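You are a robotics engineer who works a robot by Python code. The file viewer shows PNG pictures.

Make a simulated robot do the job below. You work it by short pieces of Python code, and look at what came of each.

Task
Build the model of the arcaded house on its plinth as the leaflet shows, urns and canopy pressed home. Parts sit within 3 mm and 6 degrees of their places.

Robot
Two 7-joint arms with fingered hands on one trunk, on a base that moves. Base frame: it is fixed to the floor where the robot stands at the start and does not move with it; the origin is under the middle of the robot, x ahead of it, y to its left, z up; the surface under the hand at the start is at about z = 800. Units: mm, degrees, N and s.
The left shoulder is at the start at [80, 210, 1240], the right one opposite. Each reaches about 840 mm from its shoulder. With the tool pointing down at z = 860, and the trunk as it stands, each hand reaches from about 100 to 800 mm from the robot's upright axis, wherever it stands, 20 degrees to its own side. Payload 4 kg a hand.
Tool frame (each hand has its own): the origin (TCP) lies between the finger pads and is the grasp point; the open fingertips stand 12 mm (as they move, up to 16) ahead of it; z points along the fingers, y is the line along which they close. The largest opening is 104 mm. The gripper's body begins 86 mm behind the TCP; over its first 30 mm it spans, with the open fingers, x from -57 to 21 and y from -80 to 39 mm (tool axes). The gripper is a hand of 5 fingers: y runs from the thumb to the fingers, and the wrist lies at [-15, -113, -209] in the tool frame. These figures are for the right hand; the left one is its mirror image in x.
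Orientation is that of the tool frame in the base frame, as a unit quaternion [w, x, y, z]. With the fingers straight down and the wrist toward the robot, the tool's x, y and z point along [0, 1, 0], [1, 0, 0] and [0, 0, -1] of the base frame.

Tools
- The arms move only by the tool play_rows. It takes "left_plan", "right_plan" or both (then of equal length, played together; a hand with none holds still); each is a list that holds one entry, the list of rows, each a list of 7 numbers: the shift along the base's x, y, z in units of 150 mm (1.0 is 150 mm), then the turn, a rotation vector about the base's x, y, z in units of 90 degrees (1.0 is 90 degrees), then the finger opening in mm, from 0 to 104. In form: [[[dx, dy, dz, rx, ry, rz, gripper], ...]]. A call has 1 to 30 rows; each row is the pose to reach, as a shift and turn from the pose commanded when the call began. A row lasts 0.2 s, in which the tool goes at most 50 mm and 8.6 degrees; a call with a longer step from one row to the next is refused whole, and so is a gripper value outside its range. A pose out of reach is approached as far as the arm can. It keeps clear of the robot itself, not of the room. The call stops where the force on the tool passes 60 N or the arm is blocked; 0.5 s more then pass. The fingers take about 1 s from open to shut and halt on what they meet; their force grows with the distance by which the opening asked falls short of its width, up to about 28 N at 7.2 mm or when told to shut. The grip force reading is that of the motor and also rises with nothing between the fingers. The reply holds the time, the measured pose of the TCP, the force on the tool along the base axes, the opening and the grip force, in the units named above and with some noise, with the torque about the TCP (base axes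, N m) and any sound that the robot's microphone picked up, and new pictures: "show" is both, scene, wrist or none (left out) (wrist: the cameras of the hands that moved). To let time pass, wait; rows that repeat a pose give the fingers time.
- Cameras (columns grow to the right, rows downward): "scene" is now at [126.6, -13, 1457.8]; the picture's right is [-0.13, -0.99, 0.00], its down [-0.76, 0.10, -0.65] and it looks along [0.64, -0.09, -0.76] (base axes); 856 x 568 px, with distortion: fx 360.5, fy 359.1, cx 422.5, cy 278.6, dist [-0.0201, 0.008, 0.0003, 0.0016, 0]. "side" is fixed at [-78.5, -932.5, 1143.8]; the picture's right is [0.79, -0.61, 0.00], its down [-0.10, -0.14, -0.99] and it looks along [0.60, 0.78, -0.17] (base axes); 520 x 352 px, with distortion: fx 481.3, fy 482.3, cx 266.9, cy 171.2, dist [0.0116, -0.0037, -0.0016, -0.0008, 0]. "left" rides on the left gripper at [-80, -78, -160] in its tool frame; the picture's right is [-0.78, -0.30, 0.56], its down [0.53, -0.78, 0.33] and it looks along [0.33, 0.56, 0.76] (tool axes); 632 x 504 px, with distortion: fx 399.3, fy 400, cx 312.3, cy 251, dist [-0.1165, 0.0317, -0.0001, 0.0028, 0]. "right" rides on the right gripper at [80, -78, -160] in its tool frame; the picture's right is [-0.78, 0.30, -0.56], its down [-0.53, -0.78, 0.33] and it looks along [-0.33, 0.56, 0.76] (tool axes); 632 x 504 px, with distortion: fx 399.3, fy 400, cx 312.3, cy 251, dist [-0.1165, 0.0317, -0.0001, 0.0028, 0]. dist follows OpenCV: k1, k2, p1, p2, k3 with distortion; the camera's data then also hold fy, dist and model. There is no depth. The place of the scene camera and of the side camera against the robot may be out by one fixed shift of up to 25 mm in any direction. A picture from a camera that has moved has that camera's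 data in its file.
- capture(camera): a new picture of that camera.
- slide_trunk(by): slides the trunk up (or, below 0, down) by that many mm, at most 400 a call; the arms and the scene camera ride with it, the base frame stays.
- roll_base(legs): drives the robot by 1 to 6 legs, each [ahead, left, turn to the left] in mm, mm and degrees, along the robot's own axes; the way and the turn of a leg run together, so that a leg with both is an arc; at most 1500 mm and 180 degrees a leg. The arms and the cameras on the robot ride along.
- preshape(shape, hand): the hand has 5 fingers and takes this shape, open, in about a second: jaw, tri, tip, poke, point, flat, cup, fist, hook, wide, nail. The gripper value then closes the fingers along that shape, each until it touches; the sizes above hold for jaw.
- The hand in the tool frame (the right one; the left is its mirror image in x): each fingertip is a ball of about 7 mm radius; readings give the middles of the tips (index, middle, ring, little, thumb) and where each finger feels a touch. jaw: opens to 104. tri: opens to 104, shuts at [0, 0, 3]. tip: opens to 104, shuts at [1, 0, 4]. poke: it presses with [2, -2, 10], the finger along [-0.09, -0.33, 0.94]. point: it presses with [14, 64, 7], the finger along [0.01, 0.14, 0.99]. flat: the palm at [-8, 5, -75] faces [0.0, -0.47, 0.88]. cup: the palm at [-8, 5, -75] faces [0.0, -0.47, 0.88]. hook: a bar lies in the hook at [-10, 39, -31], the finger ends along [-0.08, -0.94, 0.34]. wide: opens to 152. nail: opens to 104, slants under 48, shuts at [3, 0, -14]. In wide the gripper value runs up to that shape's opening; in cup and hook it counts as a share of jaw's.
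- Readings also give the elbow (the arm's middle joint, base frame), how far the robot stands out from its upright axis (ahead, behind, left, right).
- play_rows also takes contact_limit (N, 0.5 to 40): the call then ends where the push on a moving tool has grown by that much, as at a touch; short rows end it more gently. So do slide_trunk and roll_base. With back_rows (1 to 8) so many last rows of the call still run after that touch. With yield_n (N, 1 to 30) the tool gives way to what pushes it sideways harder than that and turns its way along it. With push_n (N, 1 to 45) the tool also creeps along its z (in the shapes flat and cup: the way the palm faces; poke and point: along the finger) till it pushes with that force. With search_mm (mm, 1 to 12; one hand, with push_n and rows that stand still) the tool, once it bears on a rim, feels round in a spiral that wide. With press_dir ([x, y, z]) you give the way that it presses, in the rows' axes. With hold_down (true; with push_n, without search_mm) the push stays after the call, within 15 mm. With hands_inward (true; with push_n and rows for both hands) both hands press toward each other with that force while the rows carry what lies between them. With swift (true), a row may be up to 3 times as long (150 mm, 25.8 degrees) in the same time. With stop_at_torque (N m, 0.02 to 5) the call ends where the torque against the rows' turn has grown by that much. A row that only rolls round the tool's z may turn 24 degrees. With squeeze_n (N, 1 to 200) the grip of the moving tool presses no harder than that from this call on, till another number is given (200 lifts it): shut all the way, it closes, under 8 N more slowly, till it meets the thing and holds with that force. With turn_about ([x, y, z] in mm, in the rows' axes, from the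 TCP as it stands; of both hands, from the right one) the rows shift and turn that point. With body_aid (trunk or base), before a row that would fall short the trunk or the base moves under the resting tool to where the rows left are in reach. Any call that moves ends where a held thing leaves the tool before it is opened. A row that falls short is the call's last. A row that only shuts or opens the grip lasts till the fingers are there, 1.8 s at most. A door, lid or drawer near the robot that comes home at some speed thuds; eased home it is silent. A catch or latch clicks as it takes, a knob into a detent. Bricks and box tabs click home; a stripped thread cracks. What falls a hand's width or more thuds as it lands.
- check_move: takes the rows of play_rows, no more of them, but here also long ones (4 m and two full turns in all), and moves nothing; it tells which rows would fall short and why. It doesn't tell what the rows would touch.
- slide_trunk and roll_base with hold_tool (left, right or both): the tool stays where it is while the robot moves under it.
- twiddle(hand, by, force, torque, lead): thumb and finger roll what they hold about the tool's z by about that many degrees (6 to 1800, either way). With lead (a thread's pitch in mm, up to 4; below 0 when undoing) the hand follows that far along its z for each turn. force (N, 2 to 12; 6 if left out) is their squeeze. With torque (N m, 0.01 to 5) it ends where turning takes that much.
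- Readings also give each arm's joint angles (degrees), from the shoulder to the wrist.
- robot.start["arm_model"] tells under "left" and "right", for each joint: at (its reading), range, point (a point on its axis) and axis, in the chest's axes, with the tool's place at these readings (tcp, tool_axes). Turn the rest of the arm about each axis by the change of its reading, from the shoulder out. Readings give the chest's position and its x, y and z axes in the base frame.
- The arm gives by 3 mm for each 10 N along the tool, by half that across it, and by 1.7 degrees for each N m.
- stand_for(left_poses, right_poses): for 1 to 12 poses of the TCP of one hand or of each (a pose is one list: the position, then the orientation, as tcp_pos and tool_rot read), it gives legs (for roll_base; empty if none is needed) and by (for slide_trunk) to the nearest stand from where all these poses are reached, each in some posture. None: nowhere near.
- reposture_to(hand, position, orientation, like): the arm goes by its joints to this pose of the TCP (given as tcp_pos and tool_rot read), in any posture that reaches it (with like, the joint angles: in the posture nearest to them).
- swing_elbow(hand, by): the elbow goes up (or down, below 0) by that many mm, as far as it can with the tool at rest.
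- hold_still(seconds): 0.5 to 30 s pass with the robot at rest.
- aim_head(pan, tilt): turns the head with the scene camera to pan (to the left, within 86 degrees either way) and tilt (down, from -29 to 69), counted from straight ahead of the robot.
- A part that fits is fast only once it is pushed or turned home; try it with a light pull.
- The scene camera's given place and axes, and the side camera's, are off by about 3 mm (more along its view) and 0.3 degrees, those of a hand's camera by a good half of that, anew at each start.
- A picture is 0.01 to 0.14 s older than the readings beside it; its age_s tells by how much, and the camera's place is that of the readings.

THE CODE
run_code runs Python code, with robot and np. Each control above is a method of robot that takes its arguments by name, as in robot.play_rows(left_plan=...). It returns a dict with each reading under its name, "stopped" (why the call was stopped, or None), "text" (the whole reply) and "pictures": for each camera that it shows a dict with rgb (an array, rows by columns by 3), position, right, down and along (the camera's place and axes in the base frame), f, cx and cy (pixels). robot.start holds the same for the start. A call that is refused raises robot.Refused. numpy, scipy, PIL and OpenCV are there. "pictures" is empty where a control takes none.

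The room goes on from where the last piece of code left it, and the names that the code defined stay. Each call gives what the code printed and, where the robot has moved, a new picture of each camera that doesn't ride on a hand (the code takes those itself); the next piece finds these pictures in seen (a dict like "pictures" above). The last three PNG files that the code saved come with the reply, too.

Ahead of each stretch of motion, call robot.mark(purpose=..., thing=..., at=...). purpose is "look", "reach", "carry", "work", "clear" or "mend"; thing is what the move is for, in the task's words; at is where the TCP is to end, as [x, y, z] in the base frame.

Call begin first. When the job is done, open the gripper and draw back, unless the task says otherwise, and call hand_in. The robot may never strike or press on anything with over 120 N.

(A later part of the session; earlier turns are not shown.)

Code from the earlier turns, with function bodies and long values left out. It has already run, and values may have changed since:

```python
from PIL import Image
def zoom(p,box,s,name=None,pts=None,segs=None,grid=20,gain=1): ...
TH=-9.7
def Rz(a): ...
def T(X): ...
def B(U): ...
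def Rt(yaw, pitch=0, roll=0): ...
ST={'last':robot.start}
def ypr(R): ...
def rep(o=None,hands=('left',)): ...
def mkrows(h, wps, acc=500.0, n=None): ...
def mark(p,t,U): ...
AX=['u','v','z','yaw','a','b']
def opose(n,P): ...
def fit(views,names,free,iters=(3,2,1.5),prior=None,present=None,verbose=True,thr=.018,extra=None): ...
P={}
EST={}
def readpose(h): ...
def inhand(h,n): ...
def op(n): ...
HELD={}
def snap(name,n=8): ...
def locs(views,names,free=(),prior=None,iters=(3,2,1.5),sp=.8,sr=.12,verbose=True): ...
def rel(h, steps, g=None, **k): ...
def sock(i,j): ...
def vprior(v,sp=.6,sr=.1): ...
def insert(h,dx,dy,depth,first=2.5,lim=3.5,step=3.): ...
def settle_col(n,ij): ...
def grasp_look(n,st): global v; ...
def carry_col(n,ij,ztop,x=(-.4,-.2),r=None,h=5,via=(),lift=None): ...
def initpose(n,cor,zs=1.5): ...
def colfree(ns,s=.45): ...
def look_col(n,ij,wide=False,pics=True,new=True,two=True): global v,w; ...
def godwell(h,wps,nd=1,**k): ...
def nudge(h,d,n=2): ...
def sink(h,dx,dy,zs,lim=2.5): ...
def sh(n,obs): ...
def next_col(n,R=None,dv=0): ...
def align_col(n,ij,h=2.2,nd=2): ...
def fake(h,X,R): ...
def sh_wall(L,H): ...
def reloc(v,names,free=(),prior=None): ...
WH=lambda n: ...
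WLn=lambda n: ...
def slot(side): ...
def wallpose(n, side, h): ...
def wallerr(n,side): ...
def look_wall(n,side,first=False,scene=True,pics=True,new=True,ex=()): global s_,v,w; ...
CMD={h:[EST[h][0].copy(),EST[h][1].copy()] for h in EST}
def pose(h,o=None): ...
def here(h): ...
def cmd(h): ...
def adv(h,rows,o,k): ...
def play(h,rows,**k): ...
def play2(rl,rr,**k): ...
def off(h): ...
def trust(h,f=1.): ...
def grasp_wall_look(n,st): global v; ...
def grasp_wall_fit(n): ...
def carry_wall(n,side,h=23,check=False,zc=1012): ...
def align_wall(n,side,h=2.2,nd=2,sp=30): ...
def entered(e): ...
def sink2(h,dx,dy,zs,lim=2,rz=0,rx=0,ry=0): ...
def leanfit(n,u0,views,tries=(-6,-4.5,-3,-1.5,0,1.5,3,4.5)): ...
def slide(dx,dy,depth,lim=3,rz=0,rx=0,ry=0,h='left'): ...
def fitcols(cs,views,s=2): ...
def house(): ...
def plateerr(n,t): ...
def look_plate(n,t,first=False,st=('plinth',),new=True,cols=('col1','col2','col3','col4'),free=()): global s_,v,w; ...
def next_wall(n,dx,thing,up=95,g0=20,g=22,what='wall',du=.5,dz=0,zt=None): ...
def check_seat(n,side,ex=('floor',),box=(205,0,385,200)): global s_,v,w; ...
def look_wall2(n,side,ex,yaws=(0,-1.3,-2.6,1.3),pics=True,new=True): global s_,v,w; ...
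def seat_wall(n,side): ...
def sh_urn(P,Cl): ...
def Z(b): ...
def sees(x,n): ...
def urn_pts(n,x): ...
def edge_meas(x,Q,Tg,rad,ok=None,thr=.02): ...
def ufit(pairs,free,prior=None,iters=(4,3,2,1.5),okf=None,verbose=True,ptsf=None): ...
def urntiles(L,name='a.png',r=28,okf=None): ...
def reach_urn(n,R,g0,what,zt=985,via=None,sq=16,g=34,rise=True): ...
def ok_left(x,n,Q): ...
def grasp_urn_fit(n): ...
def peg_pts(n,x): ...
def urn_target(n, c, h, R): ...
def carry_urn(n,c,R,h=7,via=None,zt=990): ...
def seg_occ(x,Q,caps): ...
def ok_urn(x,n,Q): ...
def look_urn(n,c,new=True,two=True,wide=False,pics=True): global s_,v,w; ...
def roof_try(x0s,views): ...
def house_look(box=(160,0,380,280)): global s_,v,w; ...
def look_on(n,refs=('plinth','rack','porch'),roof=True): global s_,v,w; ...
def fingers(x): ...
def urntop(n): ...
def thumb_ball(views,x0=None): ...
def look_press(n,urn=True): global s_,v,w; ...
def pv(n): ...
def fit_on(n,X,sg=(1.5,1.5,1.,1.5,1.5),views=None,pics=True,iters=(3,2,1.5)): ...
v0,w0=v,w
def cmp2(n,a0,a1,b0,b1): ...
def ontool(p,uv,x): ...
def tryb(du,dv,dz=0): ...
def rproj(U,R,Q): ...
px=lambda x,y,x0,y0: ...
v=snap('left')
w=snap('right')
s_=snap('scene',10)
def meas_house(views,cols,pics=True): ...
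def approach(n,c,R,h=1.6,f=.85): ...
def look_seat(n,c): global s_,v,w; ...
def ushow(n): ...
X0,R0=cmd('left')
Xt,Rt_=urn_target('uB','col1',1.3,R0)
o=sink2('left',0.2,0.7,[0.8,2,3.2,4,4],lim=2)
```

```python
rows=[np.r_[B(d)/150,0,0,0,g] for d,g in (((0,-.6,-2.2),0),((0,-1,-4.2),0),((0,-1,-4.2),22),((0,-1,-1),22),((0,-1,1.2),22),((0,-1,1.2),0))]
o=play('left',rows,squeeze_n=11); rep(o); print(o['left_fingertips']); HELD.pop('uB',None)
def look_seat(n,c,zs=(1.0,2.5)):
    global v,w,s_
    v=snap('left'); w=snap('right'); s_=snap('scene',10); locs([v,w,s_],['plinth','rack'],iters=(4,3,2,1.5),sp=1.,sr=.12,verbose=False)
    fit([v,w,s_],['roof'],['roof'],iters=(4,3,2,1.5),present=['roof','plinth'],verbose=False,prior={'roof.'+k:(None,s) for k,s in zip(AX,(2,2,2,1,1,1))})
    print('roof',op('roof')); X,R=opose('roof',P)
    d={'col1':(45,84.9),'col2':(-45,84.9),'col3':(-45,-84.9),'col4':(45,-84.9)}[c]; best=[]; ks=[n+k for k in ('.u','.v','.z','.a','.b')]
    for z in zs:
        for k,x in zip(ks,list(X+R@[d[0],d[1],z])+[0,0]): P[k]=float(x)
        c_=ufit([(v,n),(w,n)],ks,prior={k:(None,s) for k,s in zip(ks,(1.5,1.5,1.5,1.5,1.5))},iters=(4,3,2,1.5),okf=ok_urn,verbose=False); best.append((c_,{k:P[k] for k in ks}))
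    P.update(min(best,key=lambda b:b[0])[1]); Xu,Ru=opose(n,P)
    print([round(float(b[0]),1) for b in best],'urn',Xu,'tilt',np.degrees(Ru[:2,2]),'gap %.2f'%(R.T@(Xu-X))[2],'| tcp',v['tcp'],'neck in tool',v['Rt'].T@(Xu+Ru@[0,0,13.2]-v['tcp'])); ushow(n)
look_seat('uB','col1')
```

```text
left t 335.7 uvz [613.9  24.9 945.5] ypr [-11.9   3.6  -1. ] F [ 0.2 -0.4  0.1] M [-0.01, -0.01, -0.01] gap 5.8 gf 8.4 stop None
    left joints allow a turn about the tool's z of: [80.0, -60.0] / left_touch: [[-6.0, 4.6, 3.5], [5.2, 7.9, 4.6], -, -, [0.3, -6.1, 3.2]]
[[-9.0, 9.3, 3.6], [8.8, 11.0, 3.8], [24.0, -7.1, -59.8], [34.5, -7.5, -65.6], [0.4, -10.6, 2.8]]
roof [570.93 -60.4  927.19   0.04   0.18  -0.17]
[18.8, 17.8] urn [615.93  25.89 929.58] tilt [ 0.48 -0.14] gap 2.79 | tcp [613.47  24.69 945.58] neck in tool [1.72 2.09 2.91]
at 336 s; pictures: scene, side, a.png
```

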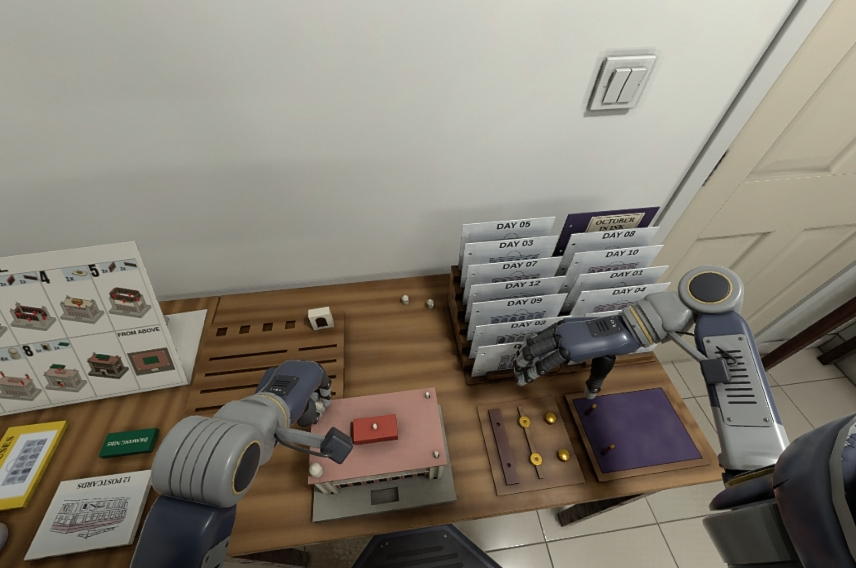

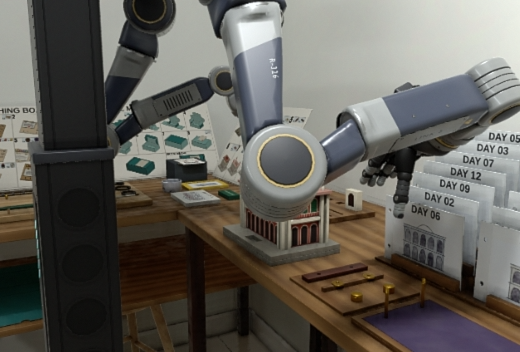

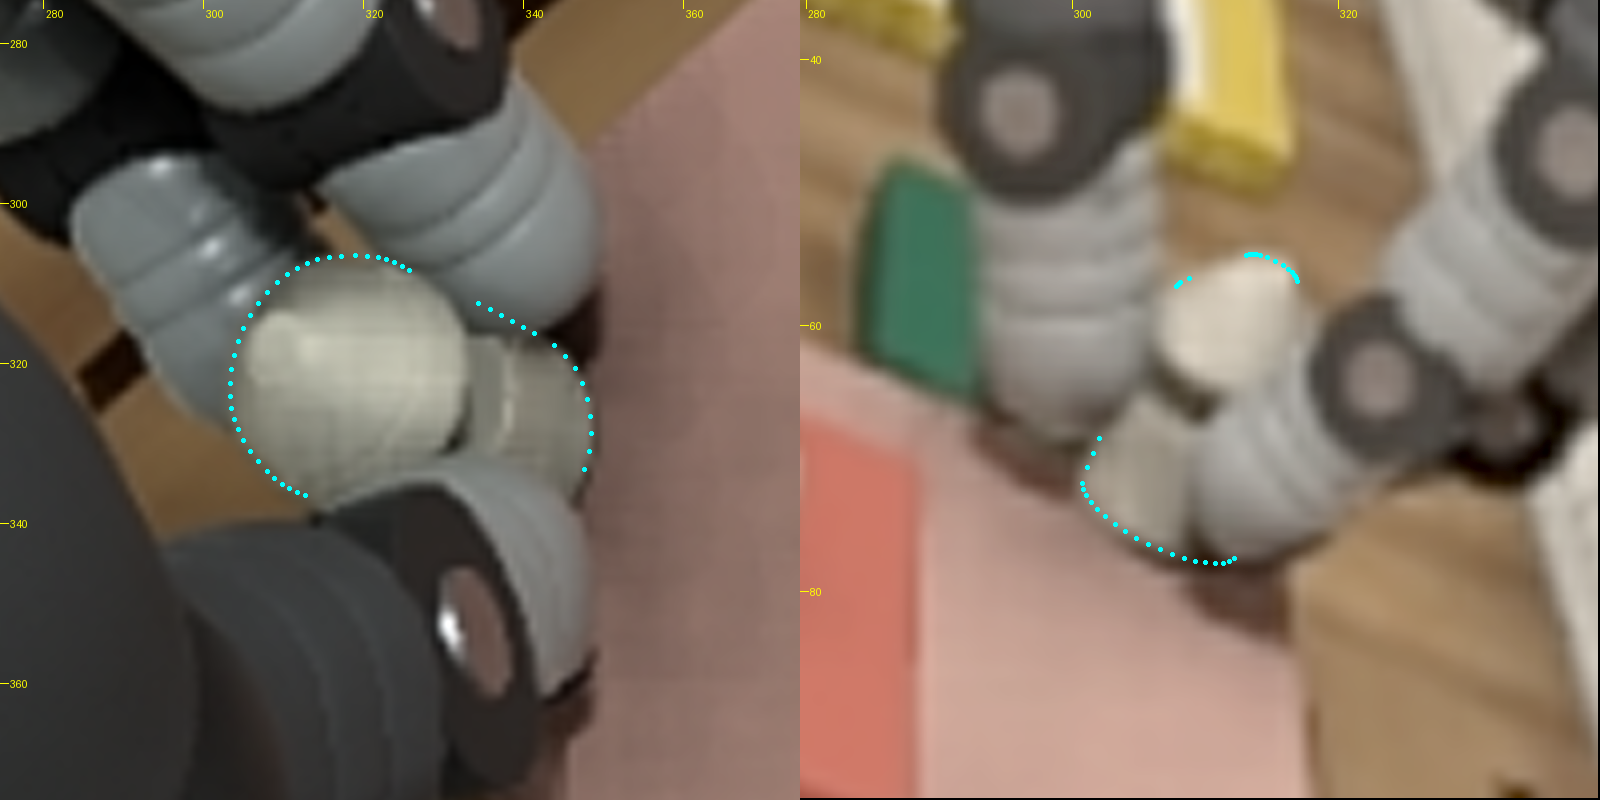

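```python
o=play('left',[np.r_[B([0,.8,0])/150,0,0,0,0]]*4,push_n=7,press_dir=[0,0,-1]); rep(o); print(o['left_fingertips'])
look_seat('uB','col1')
```

```text
left t 336.8 uvz [614.1  25.2 941.7] ypr [-12.1   3.8  -1.1] F [-0.3 -0.1  6.4] M [0.01, -0.02, -0.05] gap 6.6 gf 11.4 stop None
    left joints allow a turn about the tool's z of: [80.0, -60.0] / heard: snap / left_mean force: [0.16, -0.19, 4.63] / left_touch: [[-7.6, 5.1, 3.5], [6.3, 7.5, 3.1], -, -, [0.7, -4.8, 2.7]]
[[-9.2, 7.7, 5.0], [10.6, 10.8, 2.5], [25.2, -4.9, -65.4], [36.7, -5.8, -71.1], [1.0, -10.8, 3.0]]
roof [571.22 -59.87 926.98  -0.     0.25  -0.23]
[16.5, 17.5] urn [616.25  26.17 927.79] tilt [-0.29 -0.42] gap 1.35 | tcp [613.7   25.12 941.53] neck in tool [1.46 2.19 0.66]
at 337 s; pictures: scene, side, a.png
```

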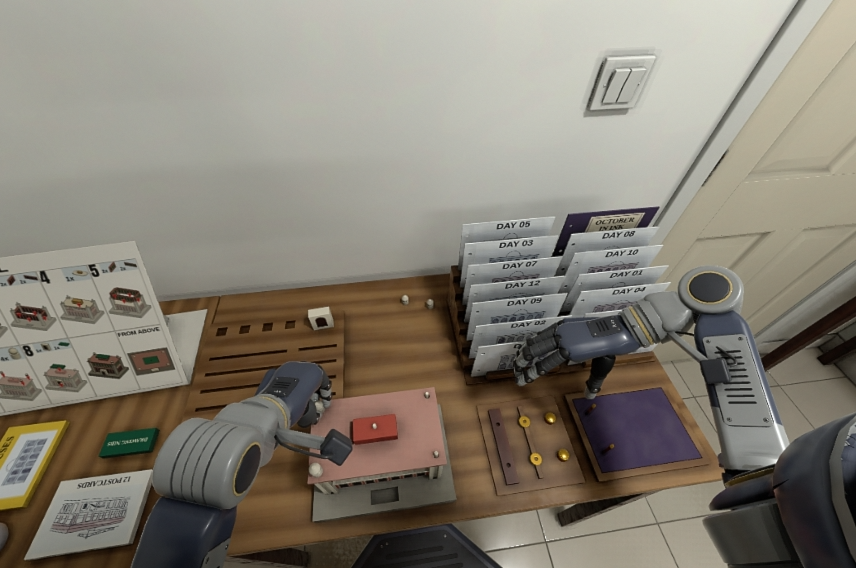

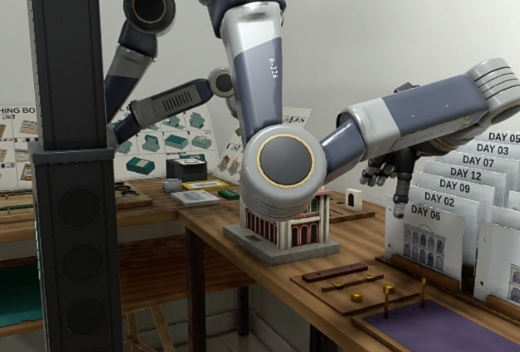

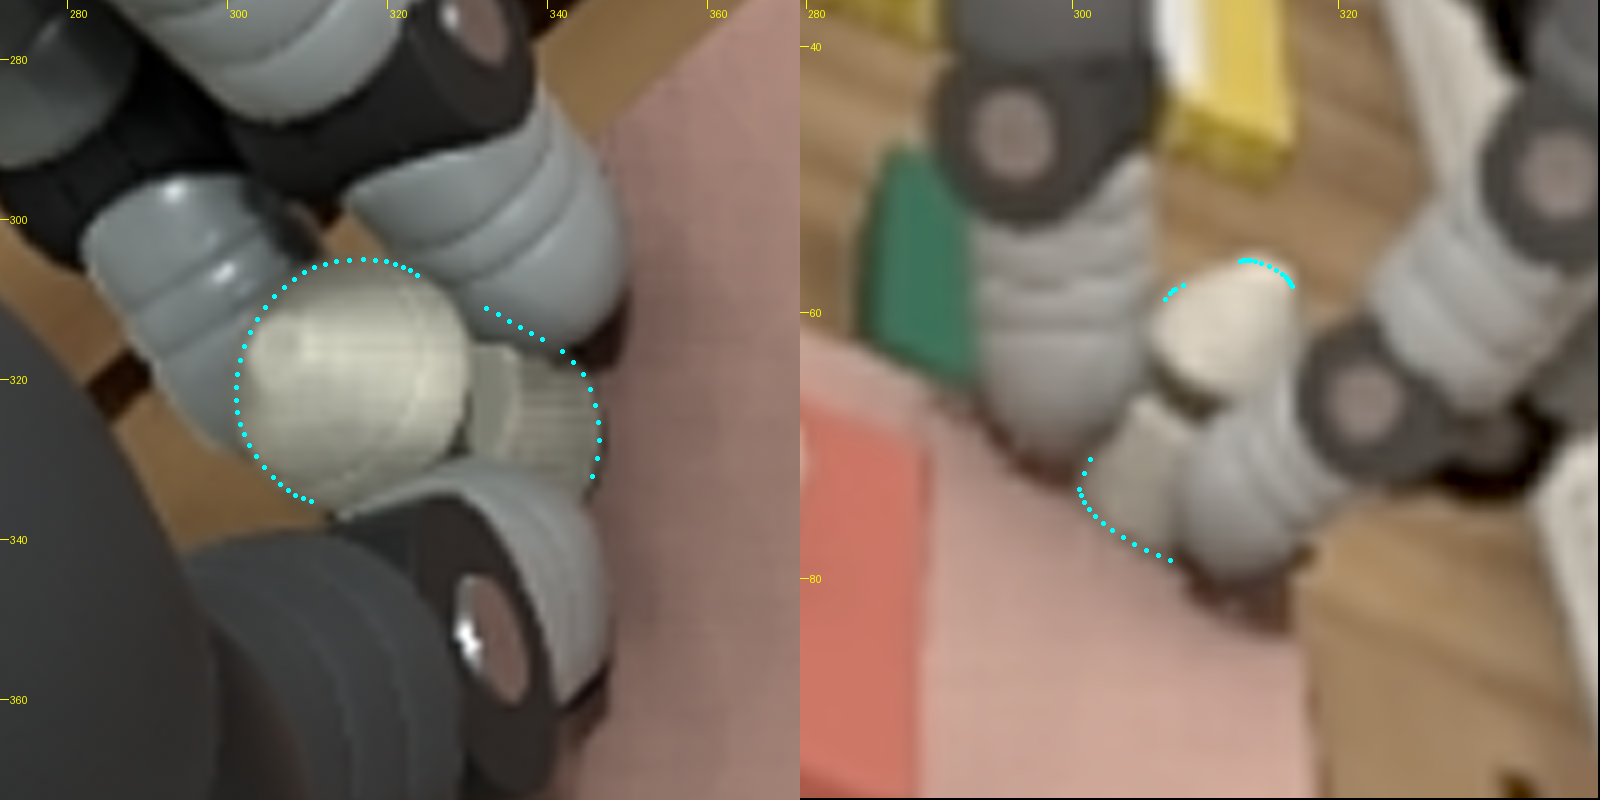

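```python
def pull(n,c,d=5.5):
    global v0,w0
    v0,w0=v,w
    o=rel('left',[(0,0,d*.55),(0,0,d),(0,0,d),(0,0,d)],squeeze_n=7); print(o['left_fingertips']); look_seat(n,c)
pull('uB','col1')
```

```text
left t 337.9 uvz [613.   26.7 944.7] ypr [-12.    3.4  -1.1] F [ 0.9 -0.1  0.9] M [-0.01, -0.03, -0.02] gap 6.4 gf 6.3 stop None
    left joints allow a turn about the tool's z of: [80.0, -60.0] / left_mean force: [0.11, -0.19, 0.35] / left_touch: [[-6.2, 4.9, 4.0], [4.5, 7.9, 3.7], -, -, [0.2, -6.0, 2.6]]
[[-9.2, 7.7, 5.0], [7.9, 11.4, 3.6], [25.0, -5.0, -66.2], [36.7, -5.8, -71.1], [-0.4, -12.1, 2.6]]
roof [571.11 -59.86 928.02   0.35  -0.38  -0.07]
[23.1, 24.0] urn [615.32  27.22 928.57] tilt [ 0.18 -0.97] gap 0.35 | tcp [613.34  25.64 945.06] neck in tool [1.81 1.49 3.36]
at 338 s; pictures: scene, side, a.png
```

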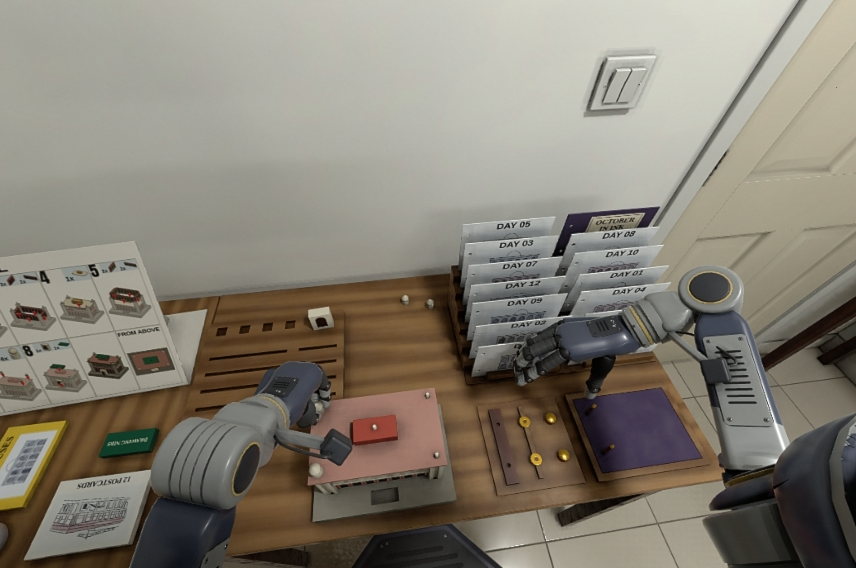

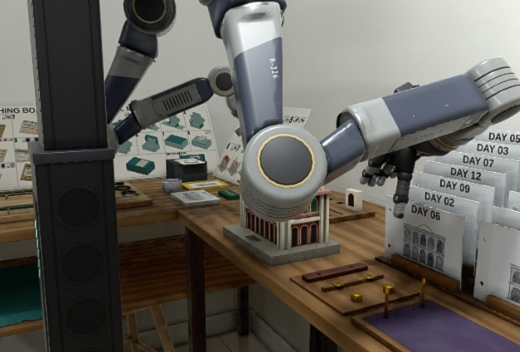

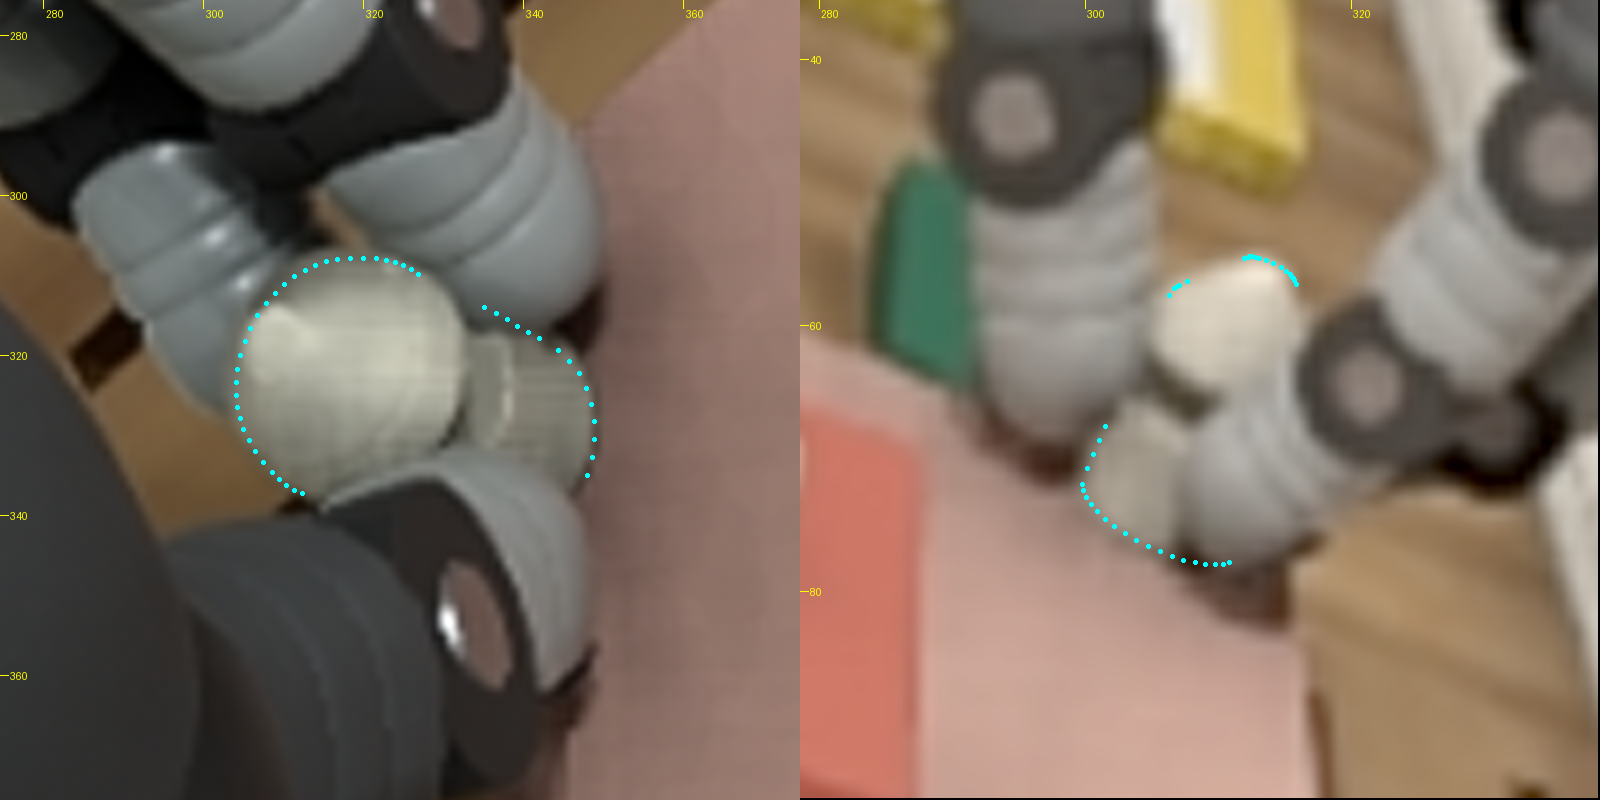

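```python
pull('uB','col1',2.8); cmp2('uB',v0,v,w0,w)
```

```text
left t 338.8 uvz [613.8  24.7 947.6] ypr [-12.    3.6  -1. ] F [ 0.8 -0.8 -0.8] M [-0.04, 0.0, -0.04] gap 6.4 gf 7.2 stop None
    left joints allow a turn about the tool's z of: [80.0, -60.0] / left_mean force: [-0.43, -0.54, -0.95] / left_touch: [[-5.8, 5.3, 3.6], [4.9, 8.1, 3.8], -, -, [0.0, -5.7, 2.5]]
[[-9.2, 7.7, 5.0], [7.9, 11.4, 3.6], [25.0, -5.0, -66.2], [36.7, -5.8, -71.1], [0.6, -12.2, 2.8]]
roof [570.52 -60.26 929.33   0.27  -0.99   0.52]
[15.4, 16.4] urn [615.73  25.93 931.97] tilt [0.07 1.02] gap 1.07 | tcp [613.29  24.94 947.83] neck in tool [1.75 1.98 2.76]
at 339 s; pictures: scene, side, a.png
```

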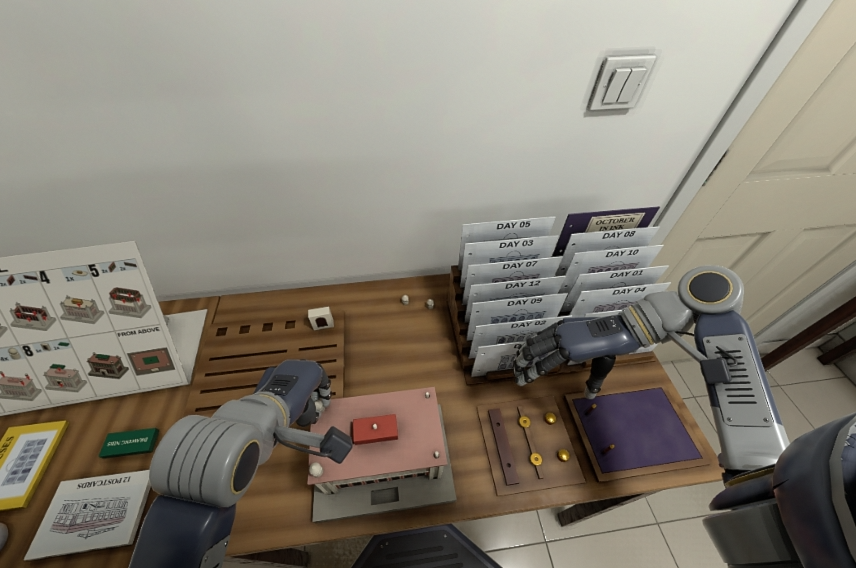

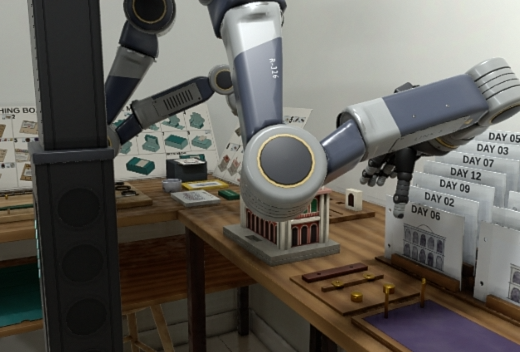

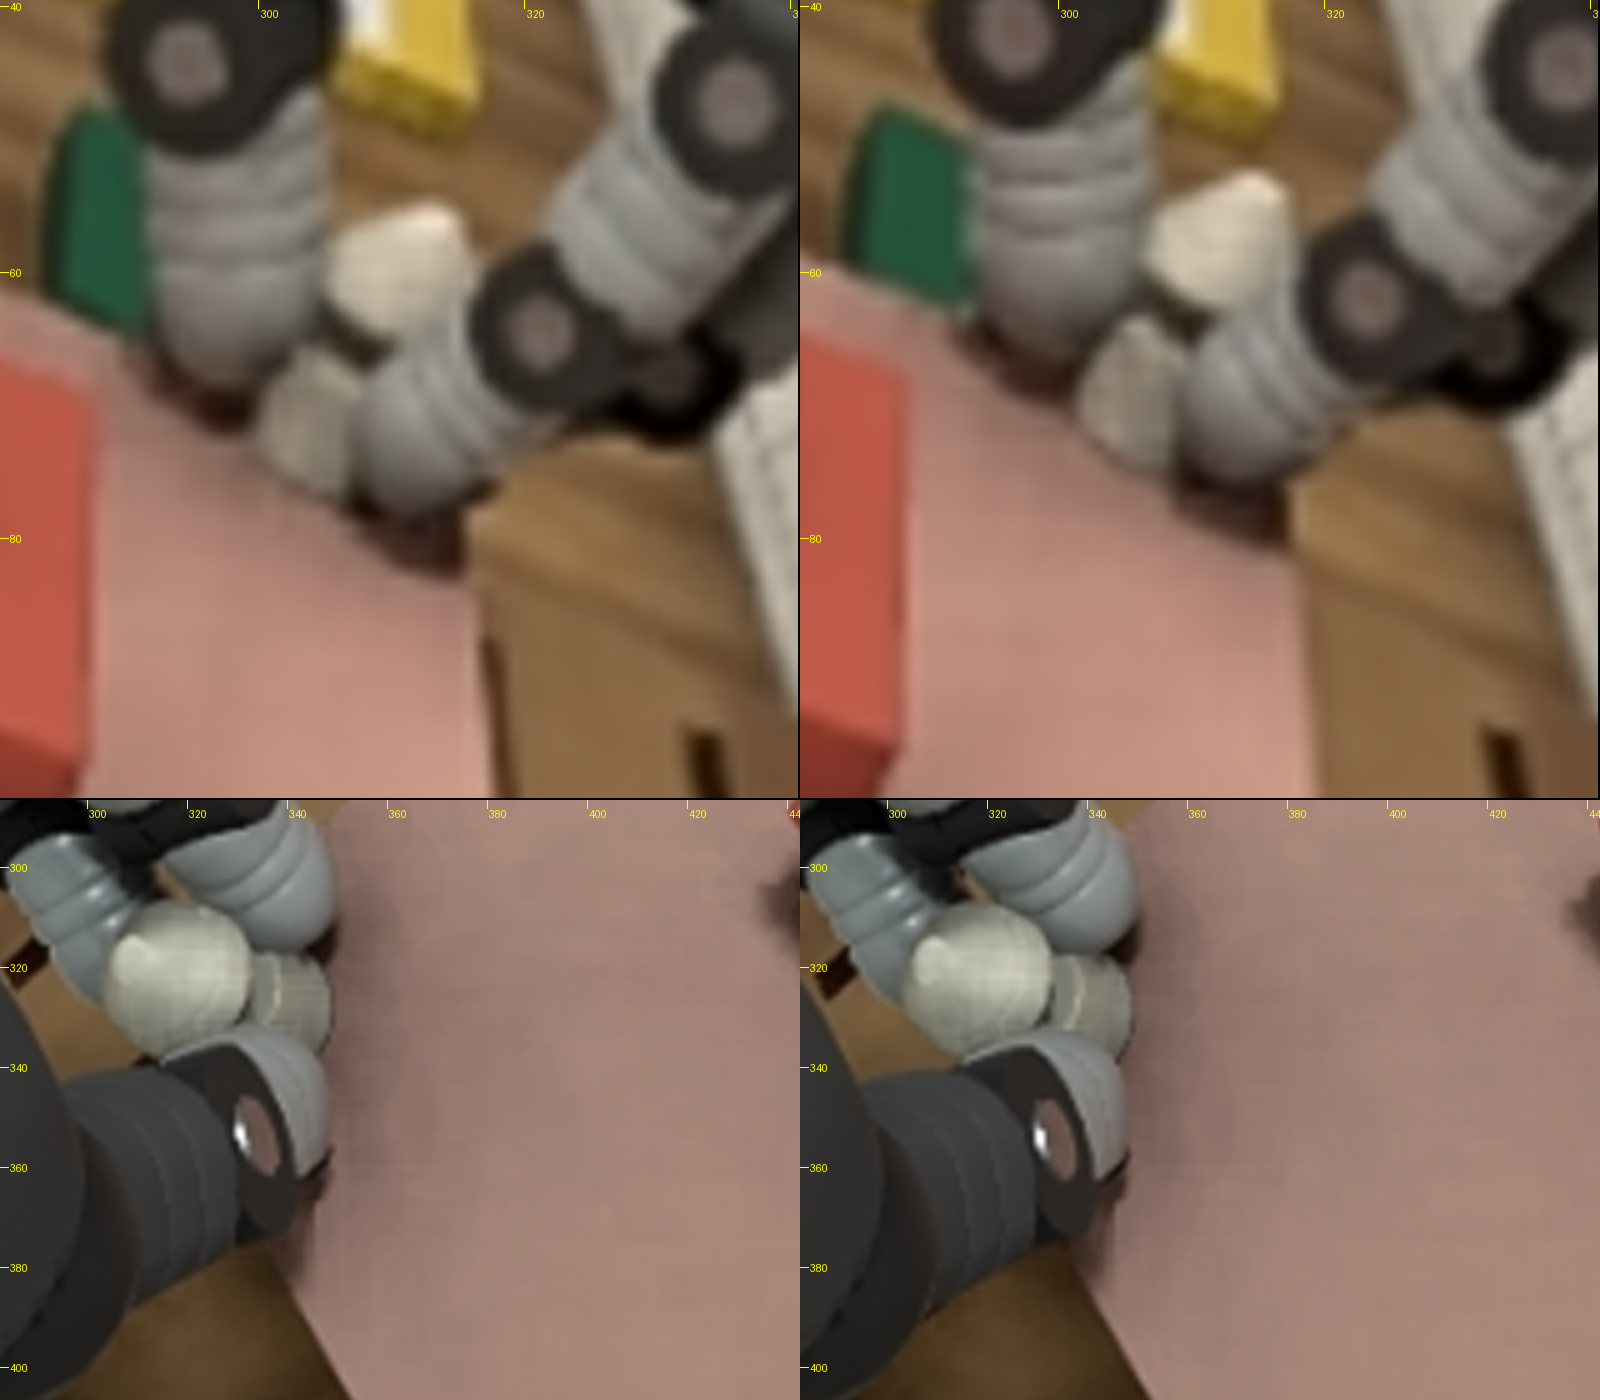

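```python
def setback(d):
    X0,R0=cmd('left'); mark('clear','urn',X0+[0,0,40])
    o=play('left',[[0,0,-d*.6/150,0,0,0,0],[0,0,-d/150,0,0,0,0],[0,0,-d/150,0,0,0,30]]); rep(o)
def reach2(n,R,g=30,sq=8,via=None,zt=1000):
    X0,R0=cmd('left'); c=op(n); Rtab=Rz(-TH)@R; G=c[:3]+[0,0,13]-Rtab@[0,1.5,3.7]
    mark('reach','urn',G)
    wp=[([X0[0],X0[1],X0[2]+22],R0,g,90,3),([X0[0]+5,X0[1],zt],R0,g,150,25)]+list(via or [([G[0]-10,G[1],zt-25],R,g,210,55)])+[(G+[0,0,24],R,g,140,2),(G,R,g,38)]
    rows=mkrows('left',wp); last=rows[-1].copy(); last[6]=0; rows=np.vstack([rows,last]); print(len(rows),G)
    t=robot.check_move(left_plan=[rows.tolist()])['text'][:200]; print(t); assert t.startswith('every')
    o=play('left',rows,squeeze_n=sq); rep(o); print(o['left_fingertips'],ST['dev'],o['left_joint angles'],o['left_elbow']); return o
setback(3.6)
Xm,Rm_=readpose('left'); print(cmd('left')[0],T(Xm))
```

```text
left t 340.7 uvz [612.9  26.6 942.7] ypr [-12.    3.6  -1. ] F [ 0.3 -0.1  0.7] M [-0.05, -0.03, -0.02] gap 29.6 gf 0.1 stop None
    left joints allow a turn about the tool's z of: [80.0, -60.0]
[613.78  24.95 945.93] [613.28  25.75 943.45]
at 341 s; pictures: scene, side
```

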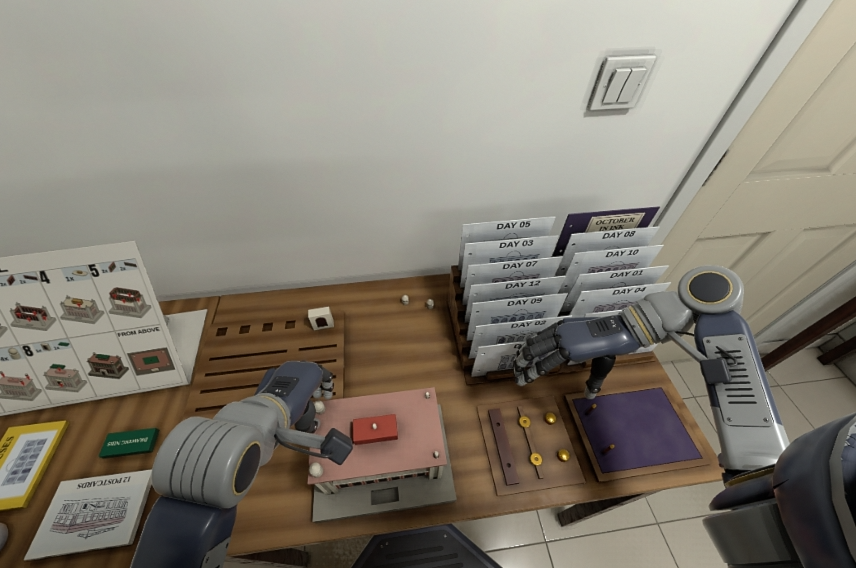

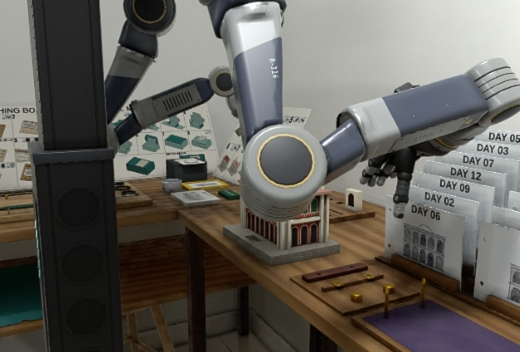

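```python
def resync(h,d=(0,0,0)):
    Xm,Rm_=readpose(h); CMD[h]=[Xm+B(d),Rm_.copy()]; EST[h]=(Xm,Rm_)
resync('left',(0.3,-1,0.8))
o=reach2('uC',Rt(-25,0,0))
v=snap('left'); w=snap('right'); s_=snap('scene',10)
meas_house([w,s_],['col4','col3'])
grasp_urn_fit('uC')
Q=urn_pts('uC',v)[0]; zoom(v,(280,280,380,380),8,'a.png',pts=Q[ok_left(v,'uC',Q)]); Image.fromarray(v['rgb']).save('c.png')
```

```text
21 [ 904.8  -132.95  815.4 ]
every row is in reach
left fingertips at the last pose, as now bent (base frame): [[883.0, -302.0, 811.0], [892.0, -288.0, 811.0], [879.0, -259.0, 872.0], [884.0, -248.0, 879.0], [851.0, -269.0, 811.0
left t 346.3 uvz [ 905.7 -130.9  814.3] ypr [-25.    0.2   0.3] F [0.2 0.5 0. ] M [-0.02, 0.03, 0.04] gap 6.3 gf 6.1 stop None
    left joints allow a turn about the tool's z of: [40.0, -50.0] / left_touch: [[-7.3, 5.2, 4.6], -, -, -, [-2.2, -7.6, 2.9]]
[[-9.8, 10.4, 5.4], [8.4, 6.6, 3.0], [25.1, -6.8, -54.8], [36.5, -7.9, -62.0], [0.5, -13.2, 3.0]] [ 1.31  1.17 -1.22] [-21.2, 43.8, -3.4, 35.7, 4.0, -42.2, -3.0] [533.4, -40.8, 1059.8]
roof [571.25 -59.58 927.24  -0.05   0.24  -0.06]
col4.u 616.47(0.17); col4.v -145.04(0.29) | [('v306', 23, 0.26), ('v307', 23, 0.49)]
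col3.u 526.27(0.16); col3.v -145.03(0.25) | [('v306', 23, 0.38), ('v307', 23, 0.35)]
uC.u 903.59(0.25); uC.v -134.18(0.21); uC.a -0.45(1.03); uC.b -0.63(0.88) | [('v305', 47, 0.47)]
inhand [-2.48 -0.95 16.08] [ 0.01 -0.01 -1.  ]
at 346 s; pictures: scene, side, b.png, a.png, c.png
```

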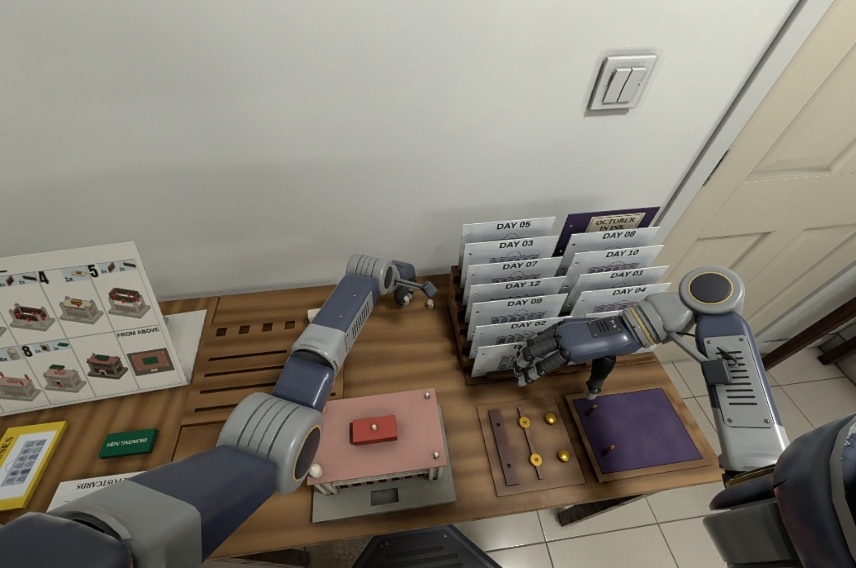

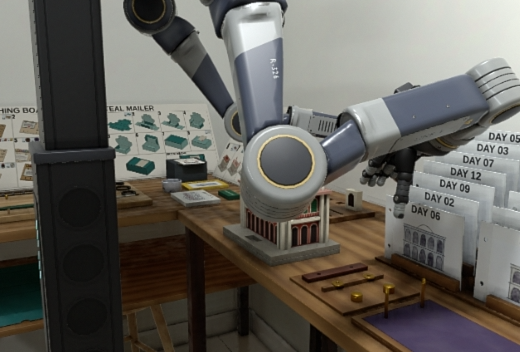

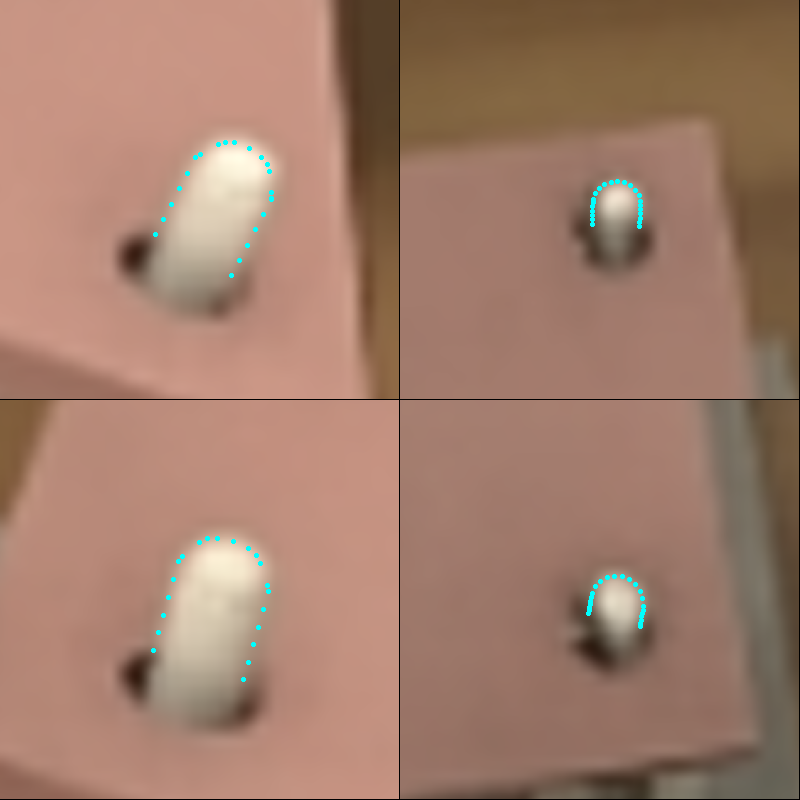

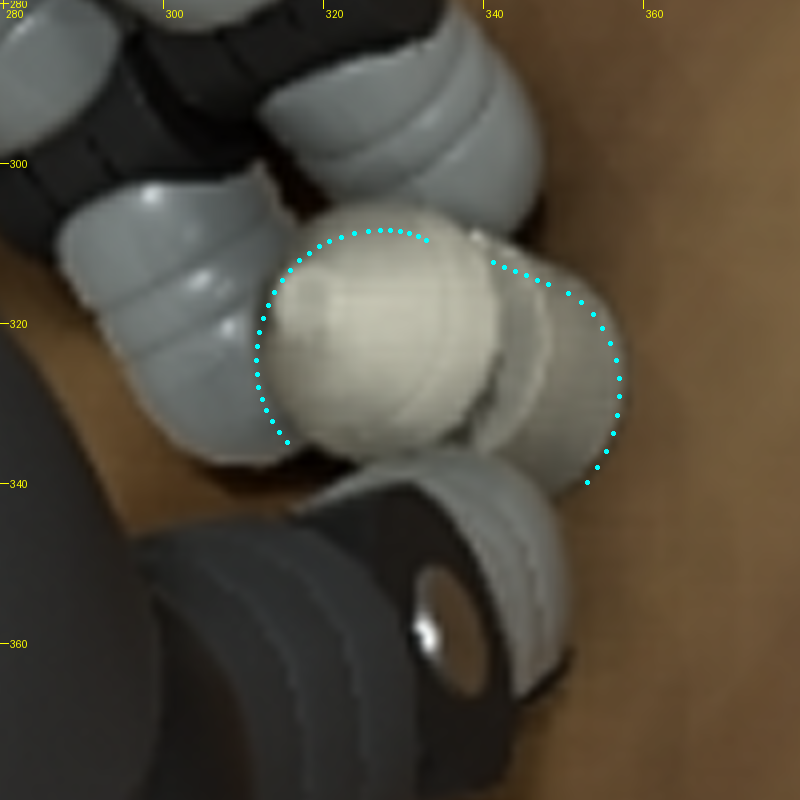

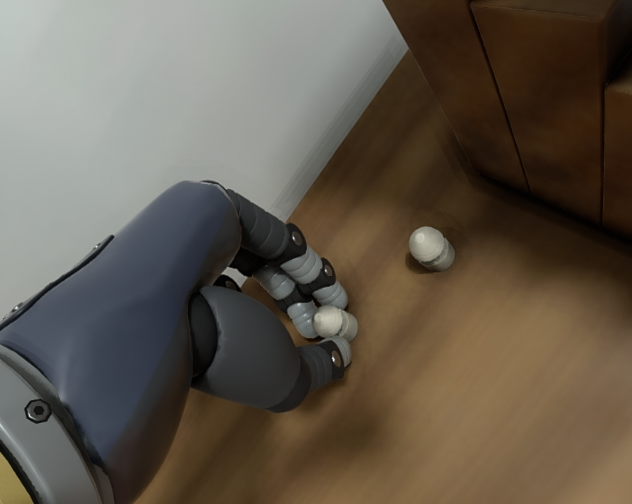

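```python
def grasp_urn_fit(n):
    X,R=v['tcp'],v['Rt']; best=[]; ks=[n+'.u',n+'.v',n+'.a',n+'.b']
    for d in ((0,2),(-1.5,1),(-1,-.5),(1,1)):
        c=X+R@[d[0],d[1],16.5]; P.update(zip(ks,[float(c[0]),float(c[1]),0.,0.]))
        c_=ufit([(v,n)],ks,prior={n+'.a':(0,2),n+'.b':(0,2)},iters=(3,2,1.5),okf=ok_left,verbose=False); best.append((c_,{k:P[k] for k in ks}))
    P.update(min(best,key=lambda b:b[0])[1]); HELD[n]=inhand('left',n); print([round(float(b[0]),1) for b in best],'inhand',HELD[n][0],HELD[n][1][:,2])
grasp_urn_fit('uC')
X0,R0=cmd('left')
carry_urn('uC','col4',Rt(-25,0,0),h=6,via=[([X0[0]-10,X0[1],985],R0,0,180,60)],zt=988)
e,t=look_urn('uC','col4',wide=True); print(ST['last']['left_fingertips'])
```

```text
[11.9, 7.0, 11.6, 13.2] inhand [-3.27 -0.09 16.08] [ 0.04  0.05 -1.  ]
[ 616.96 -142.35  959.7 ] [-25.05   2.77   2.24]
left t 350.0 uvz [ 617.8 -140.7  959.9] ypr [-25.2   2.6   2.5] F [ 0.4 -0.3  0.8] M [-0.05, -0.01, -0.03] gap 3.7 gf 3.6 stop None
    left joints allow a turn about the tool's z of: [240.0, -190.0] / left_mean force: [0.01, -0.14, 0.09] / left_touch: [[-8.4, 7.2, 3.3], -, -, -, [-2.1, -6.3, 3.5]]
[ 1.2   1.   -0.19] [-36.5, 5.6, -16.2, 116.4, -17.6, -86.5, 22.4]
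uC.u 616.24(0.17); uC.v -145.15(0.13); uC.z 944.81(0.13); uC.a -2.80(0.72); uC.b 2.03(0.58) | [('v308', 50, 0.33), ('v309', 47, 0.21)]
tcp [ 617.57 -141.46  959.82] inhand [-4.54 -0.25 14.83] err [-0.23 -0.11  7.3 ] tilt [-2.8  -2.02]
[[-10.0, 10.7, 5.3], [9.0, 5.5, 3.4], [24.9, -6.1, -61.6], [35.8, -7.2, -67.9], [-1.1, -12.2, 3.1]]
at 350 s; pictures: scene, side, a.png
```

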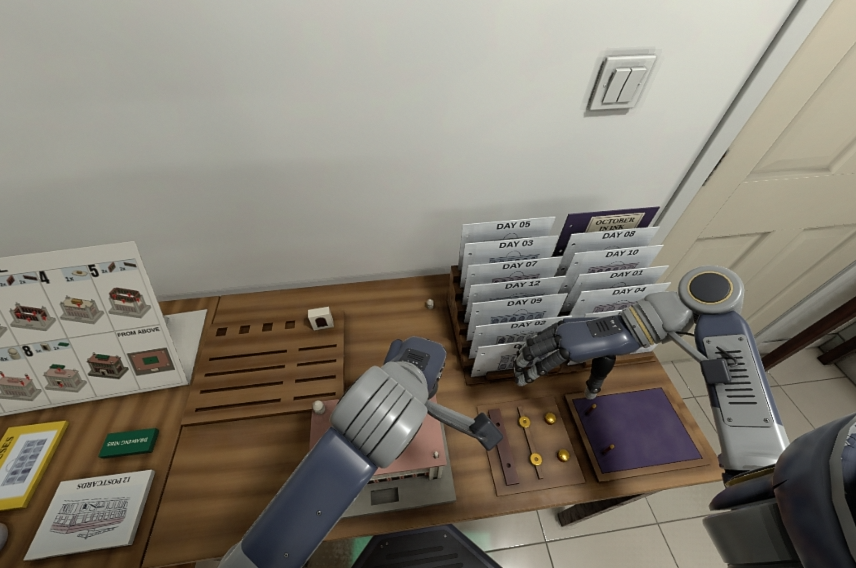

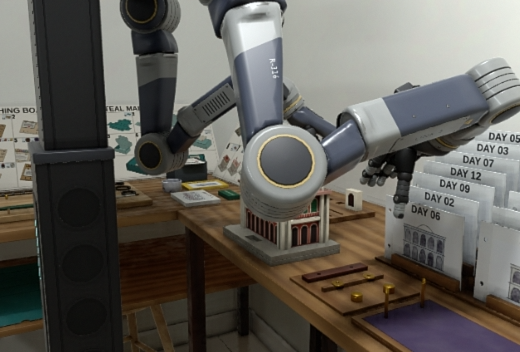

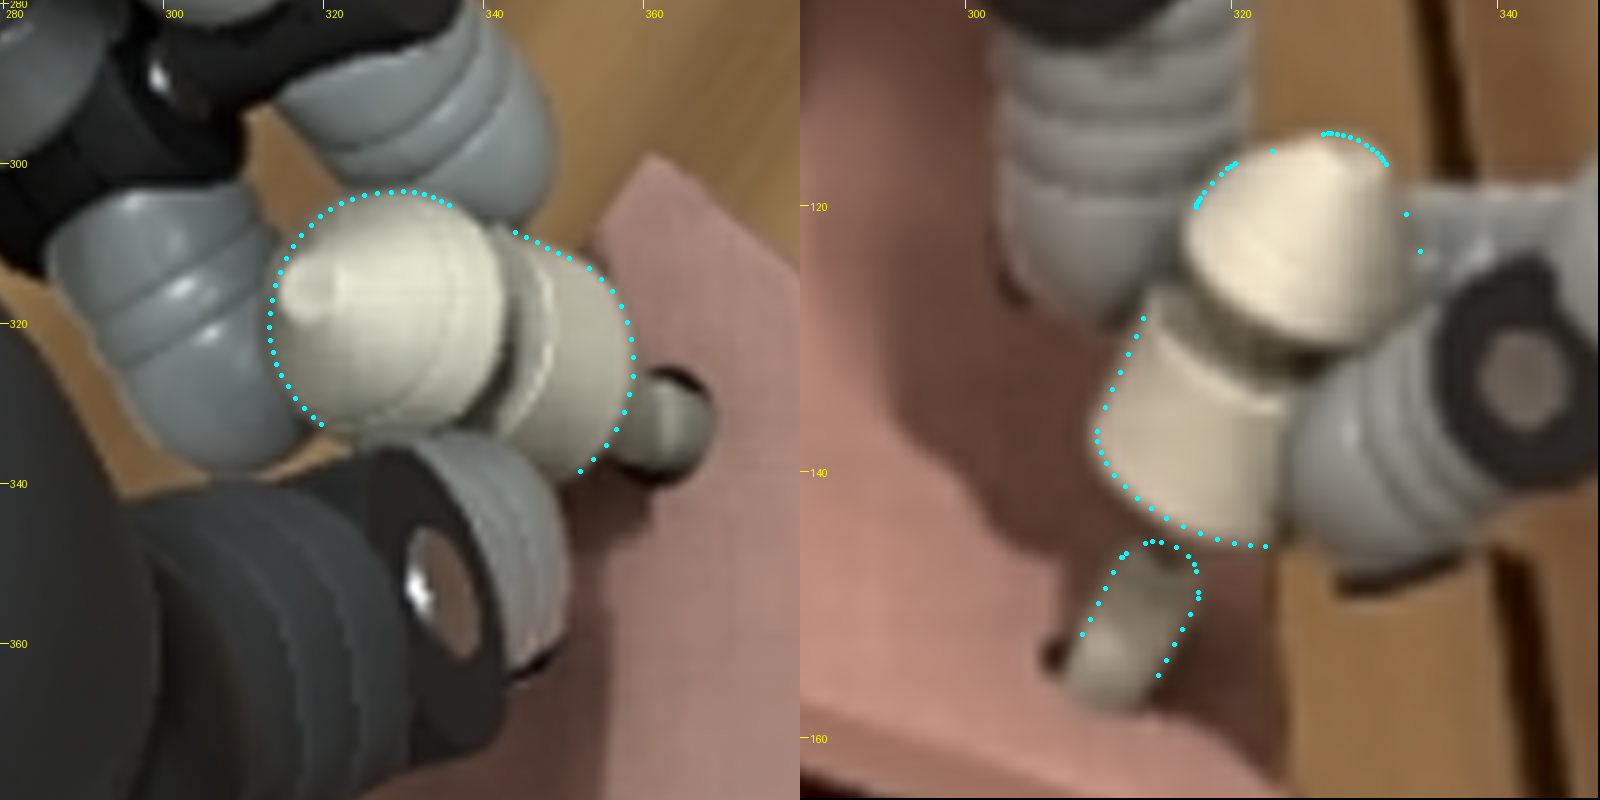

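```python
e,t=approach('uC','col4',cmd('left')[1],h=1.0,f=.85)
```

```text
left t 351.2 uvz [ 618.2 -140.3  950.8] ypr [-25.1   1.2  -0.7] F [0.5 0.1 0.3] M [0.0, 0.0, -0.01] gap 3.7 gf 3.7 stop None
    left joints allow a turn about the tool's z of: [230.0, -60.0] / left_touch: [[-7.9, 7.3, 3.6], -, -, -, [-1.5, -7.0, 2.3]]
[[-10.0, 10.7, 5.3], [9.0, 5.5, 3.4], [24.9, -6.1, -61.6], [35.8, -7.2, -67.9], [-1.1, -12.2, 3.1]]
uC.u 616.86(0.14); uC.v -145.20(0.11); uC.z 937.86(0.12); uC.a -1.17(0.61); uC.b -0.33(0.52) | [('v311', 52, 0.25), ('v312', 50, 0.15)]
tcp [ 618.91 -140.84  952.53] inhand [-4.62 -0.25 14.73] err [ 0.39 -0.16  0.35] tilt [-1.17  0.33]
at 351 s; pictures: scene, side, a.png
```

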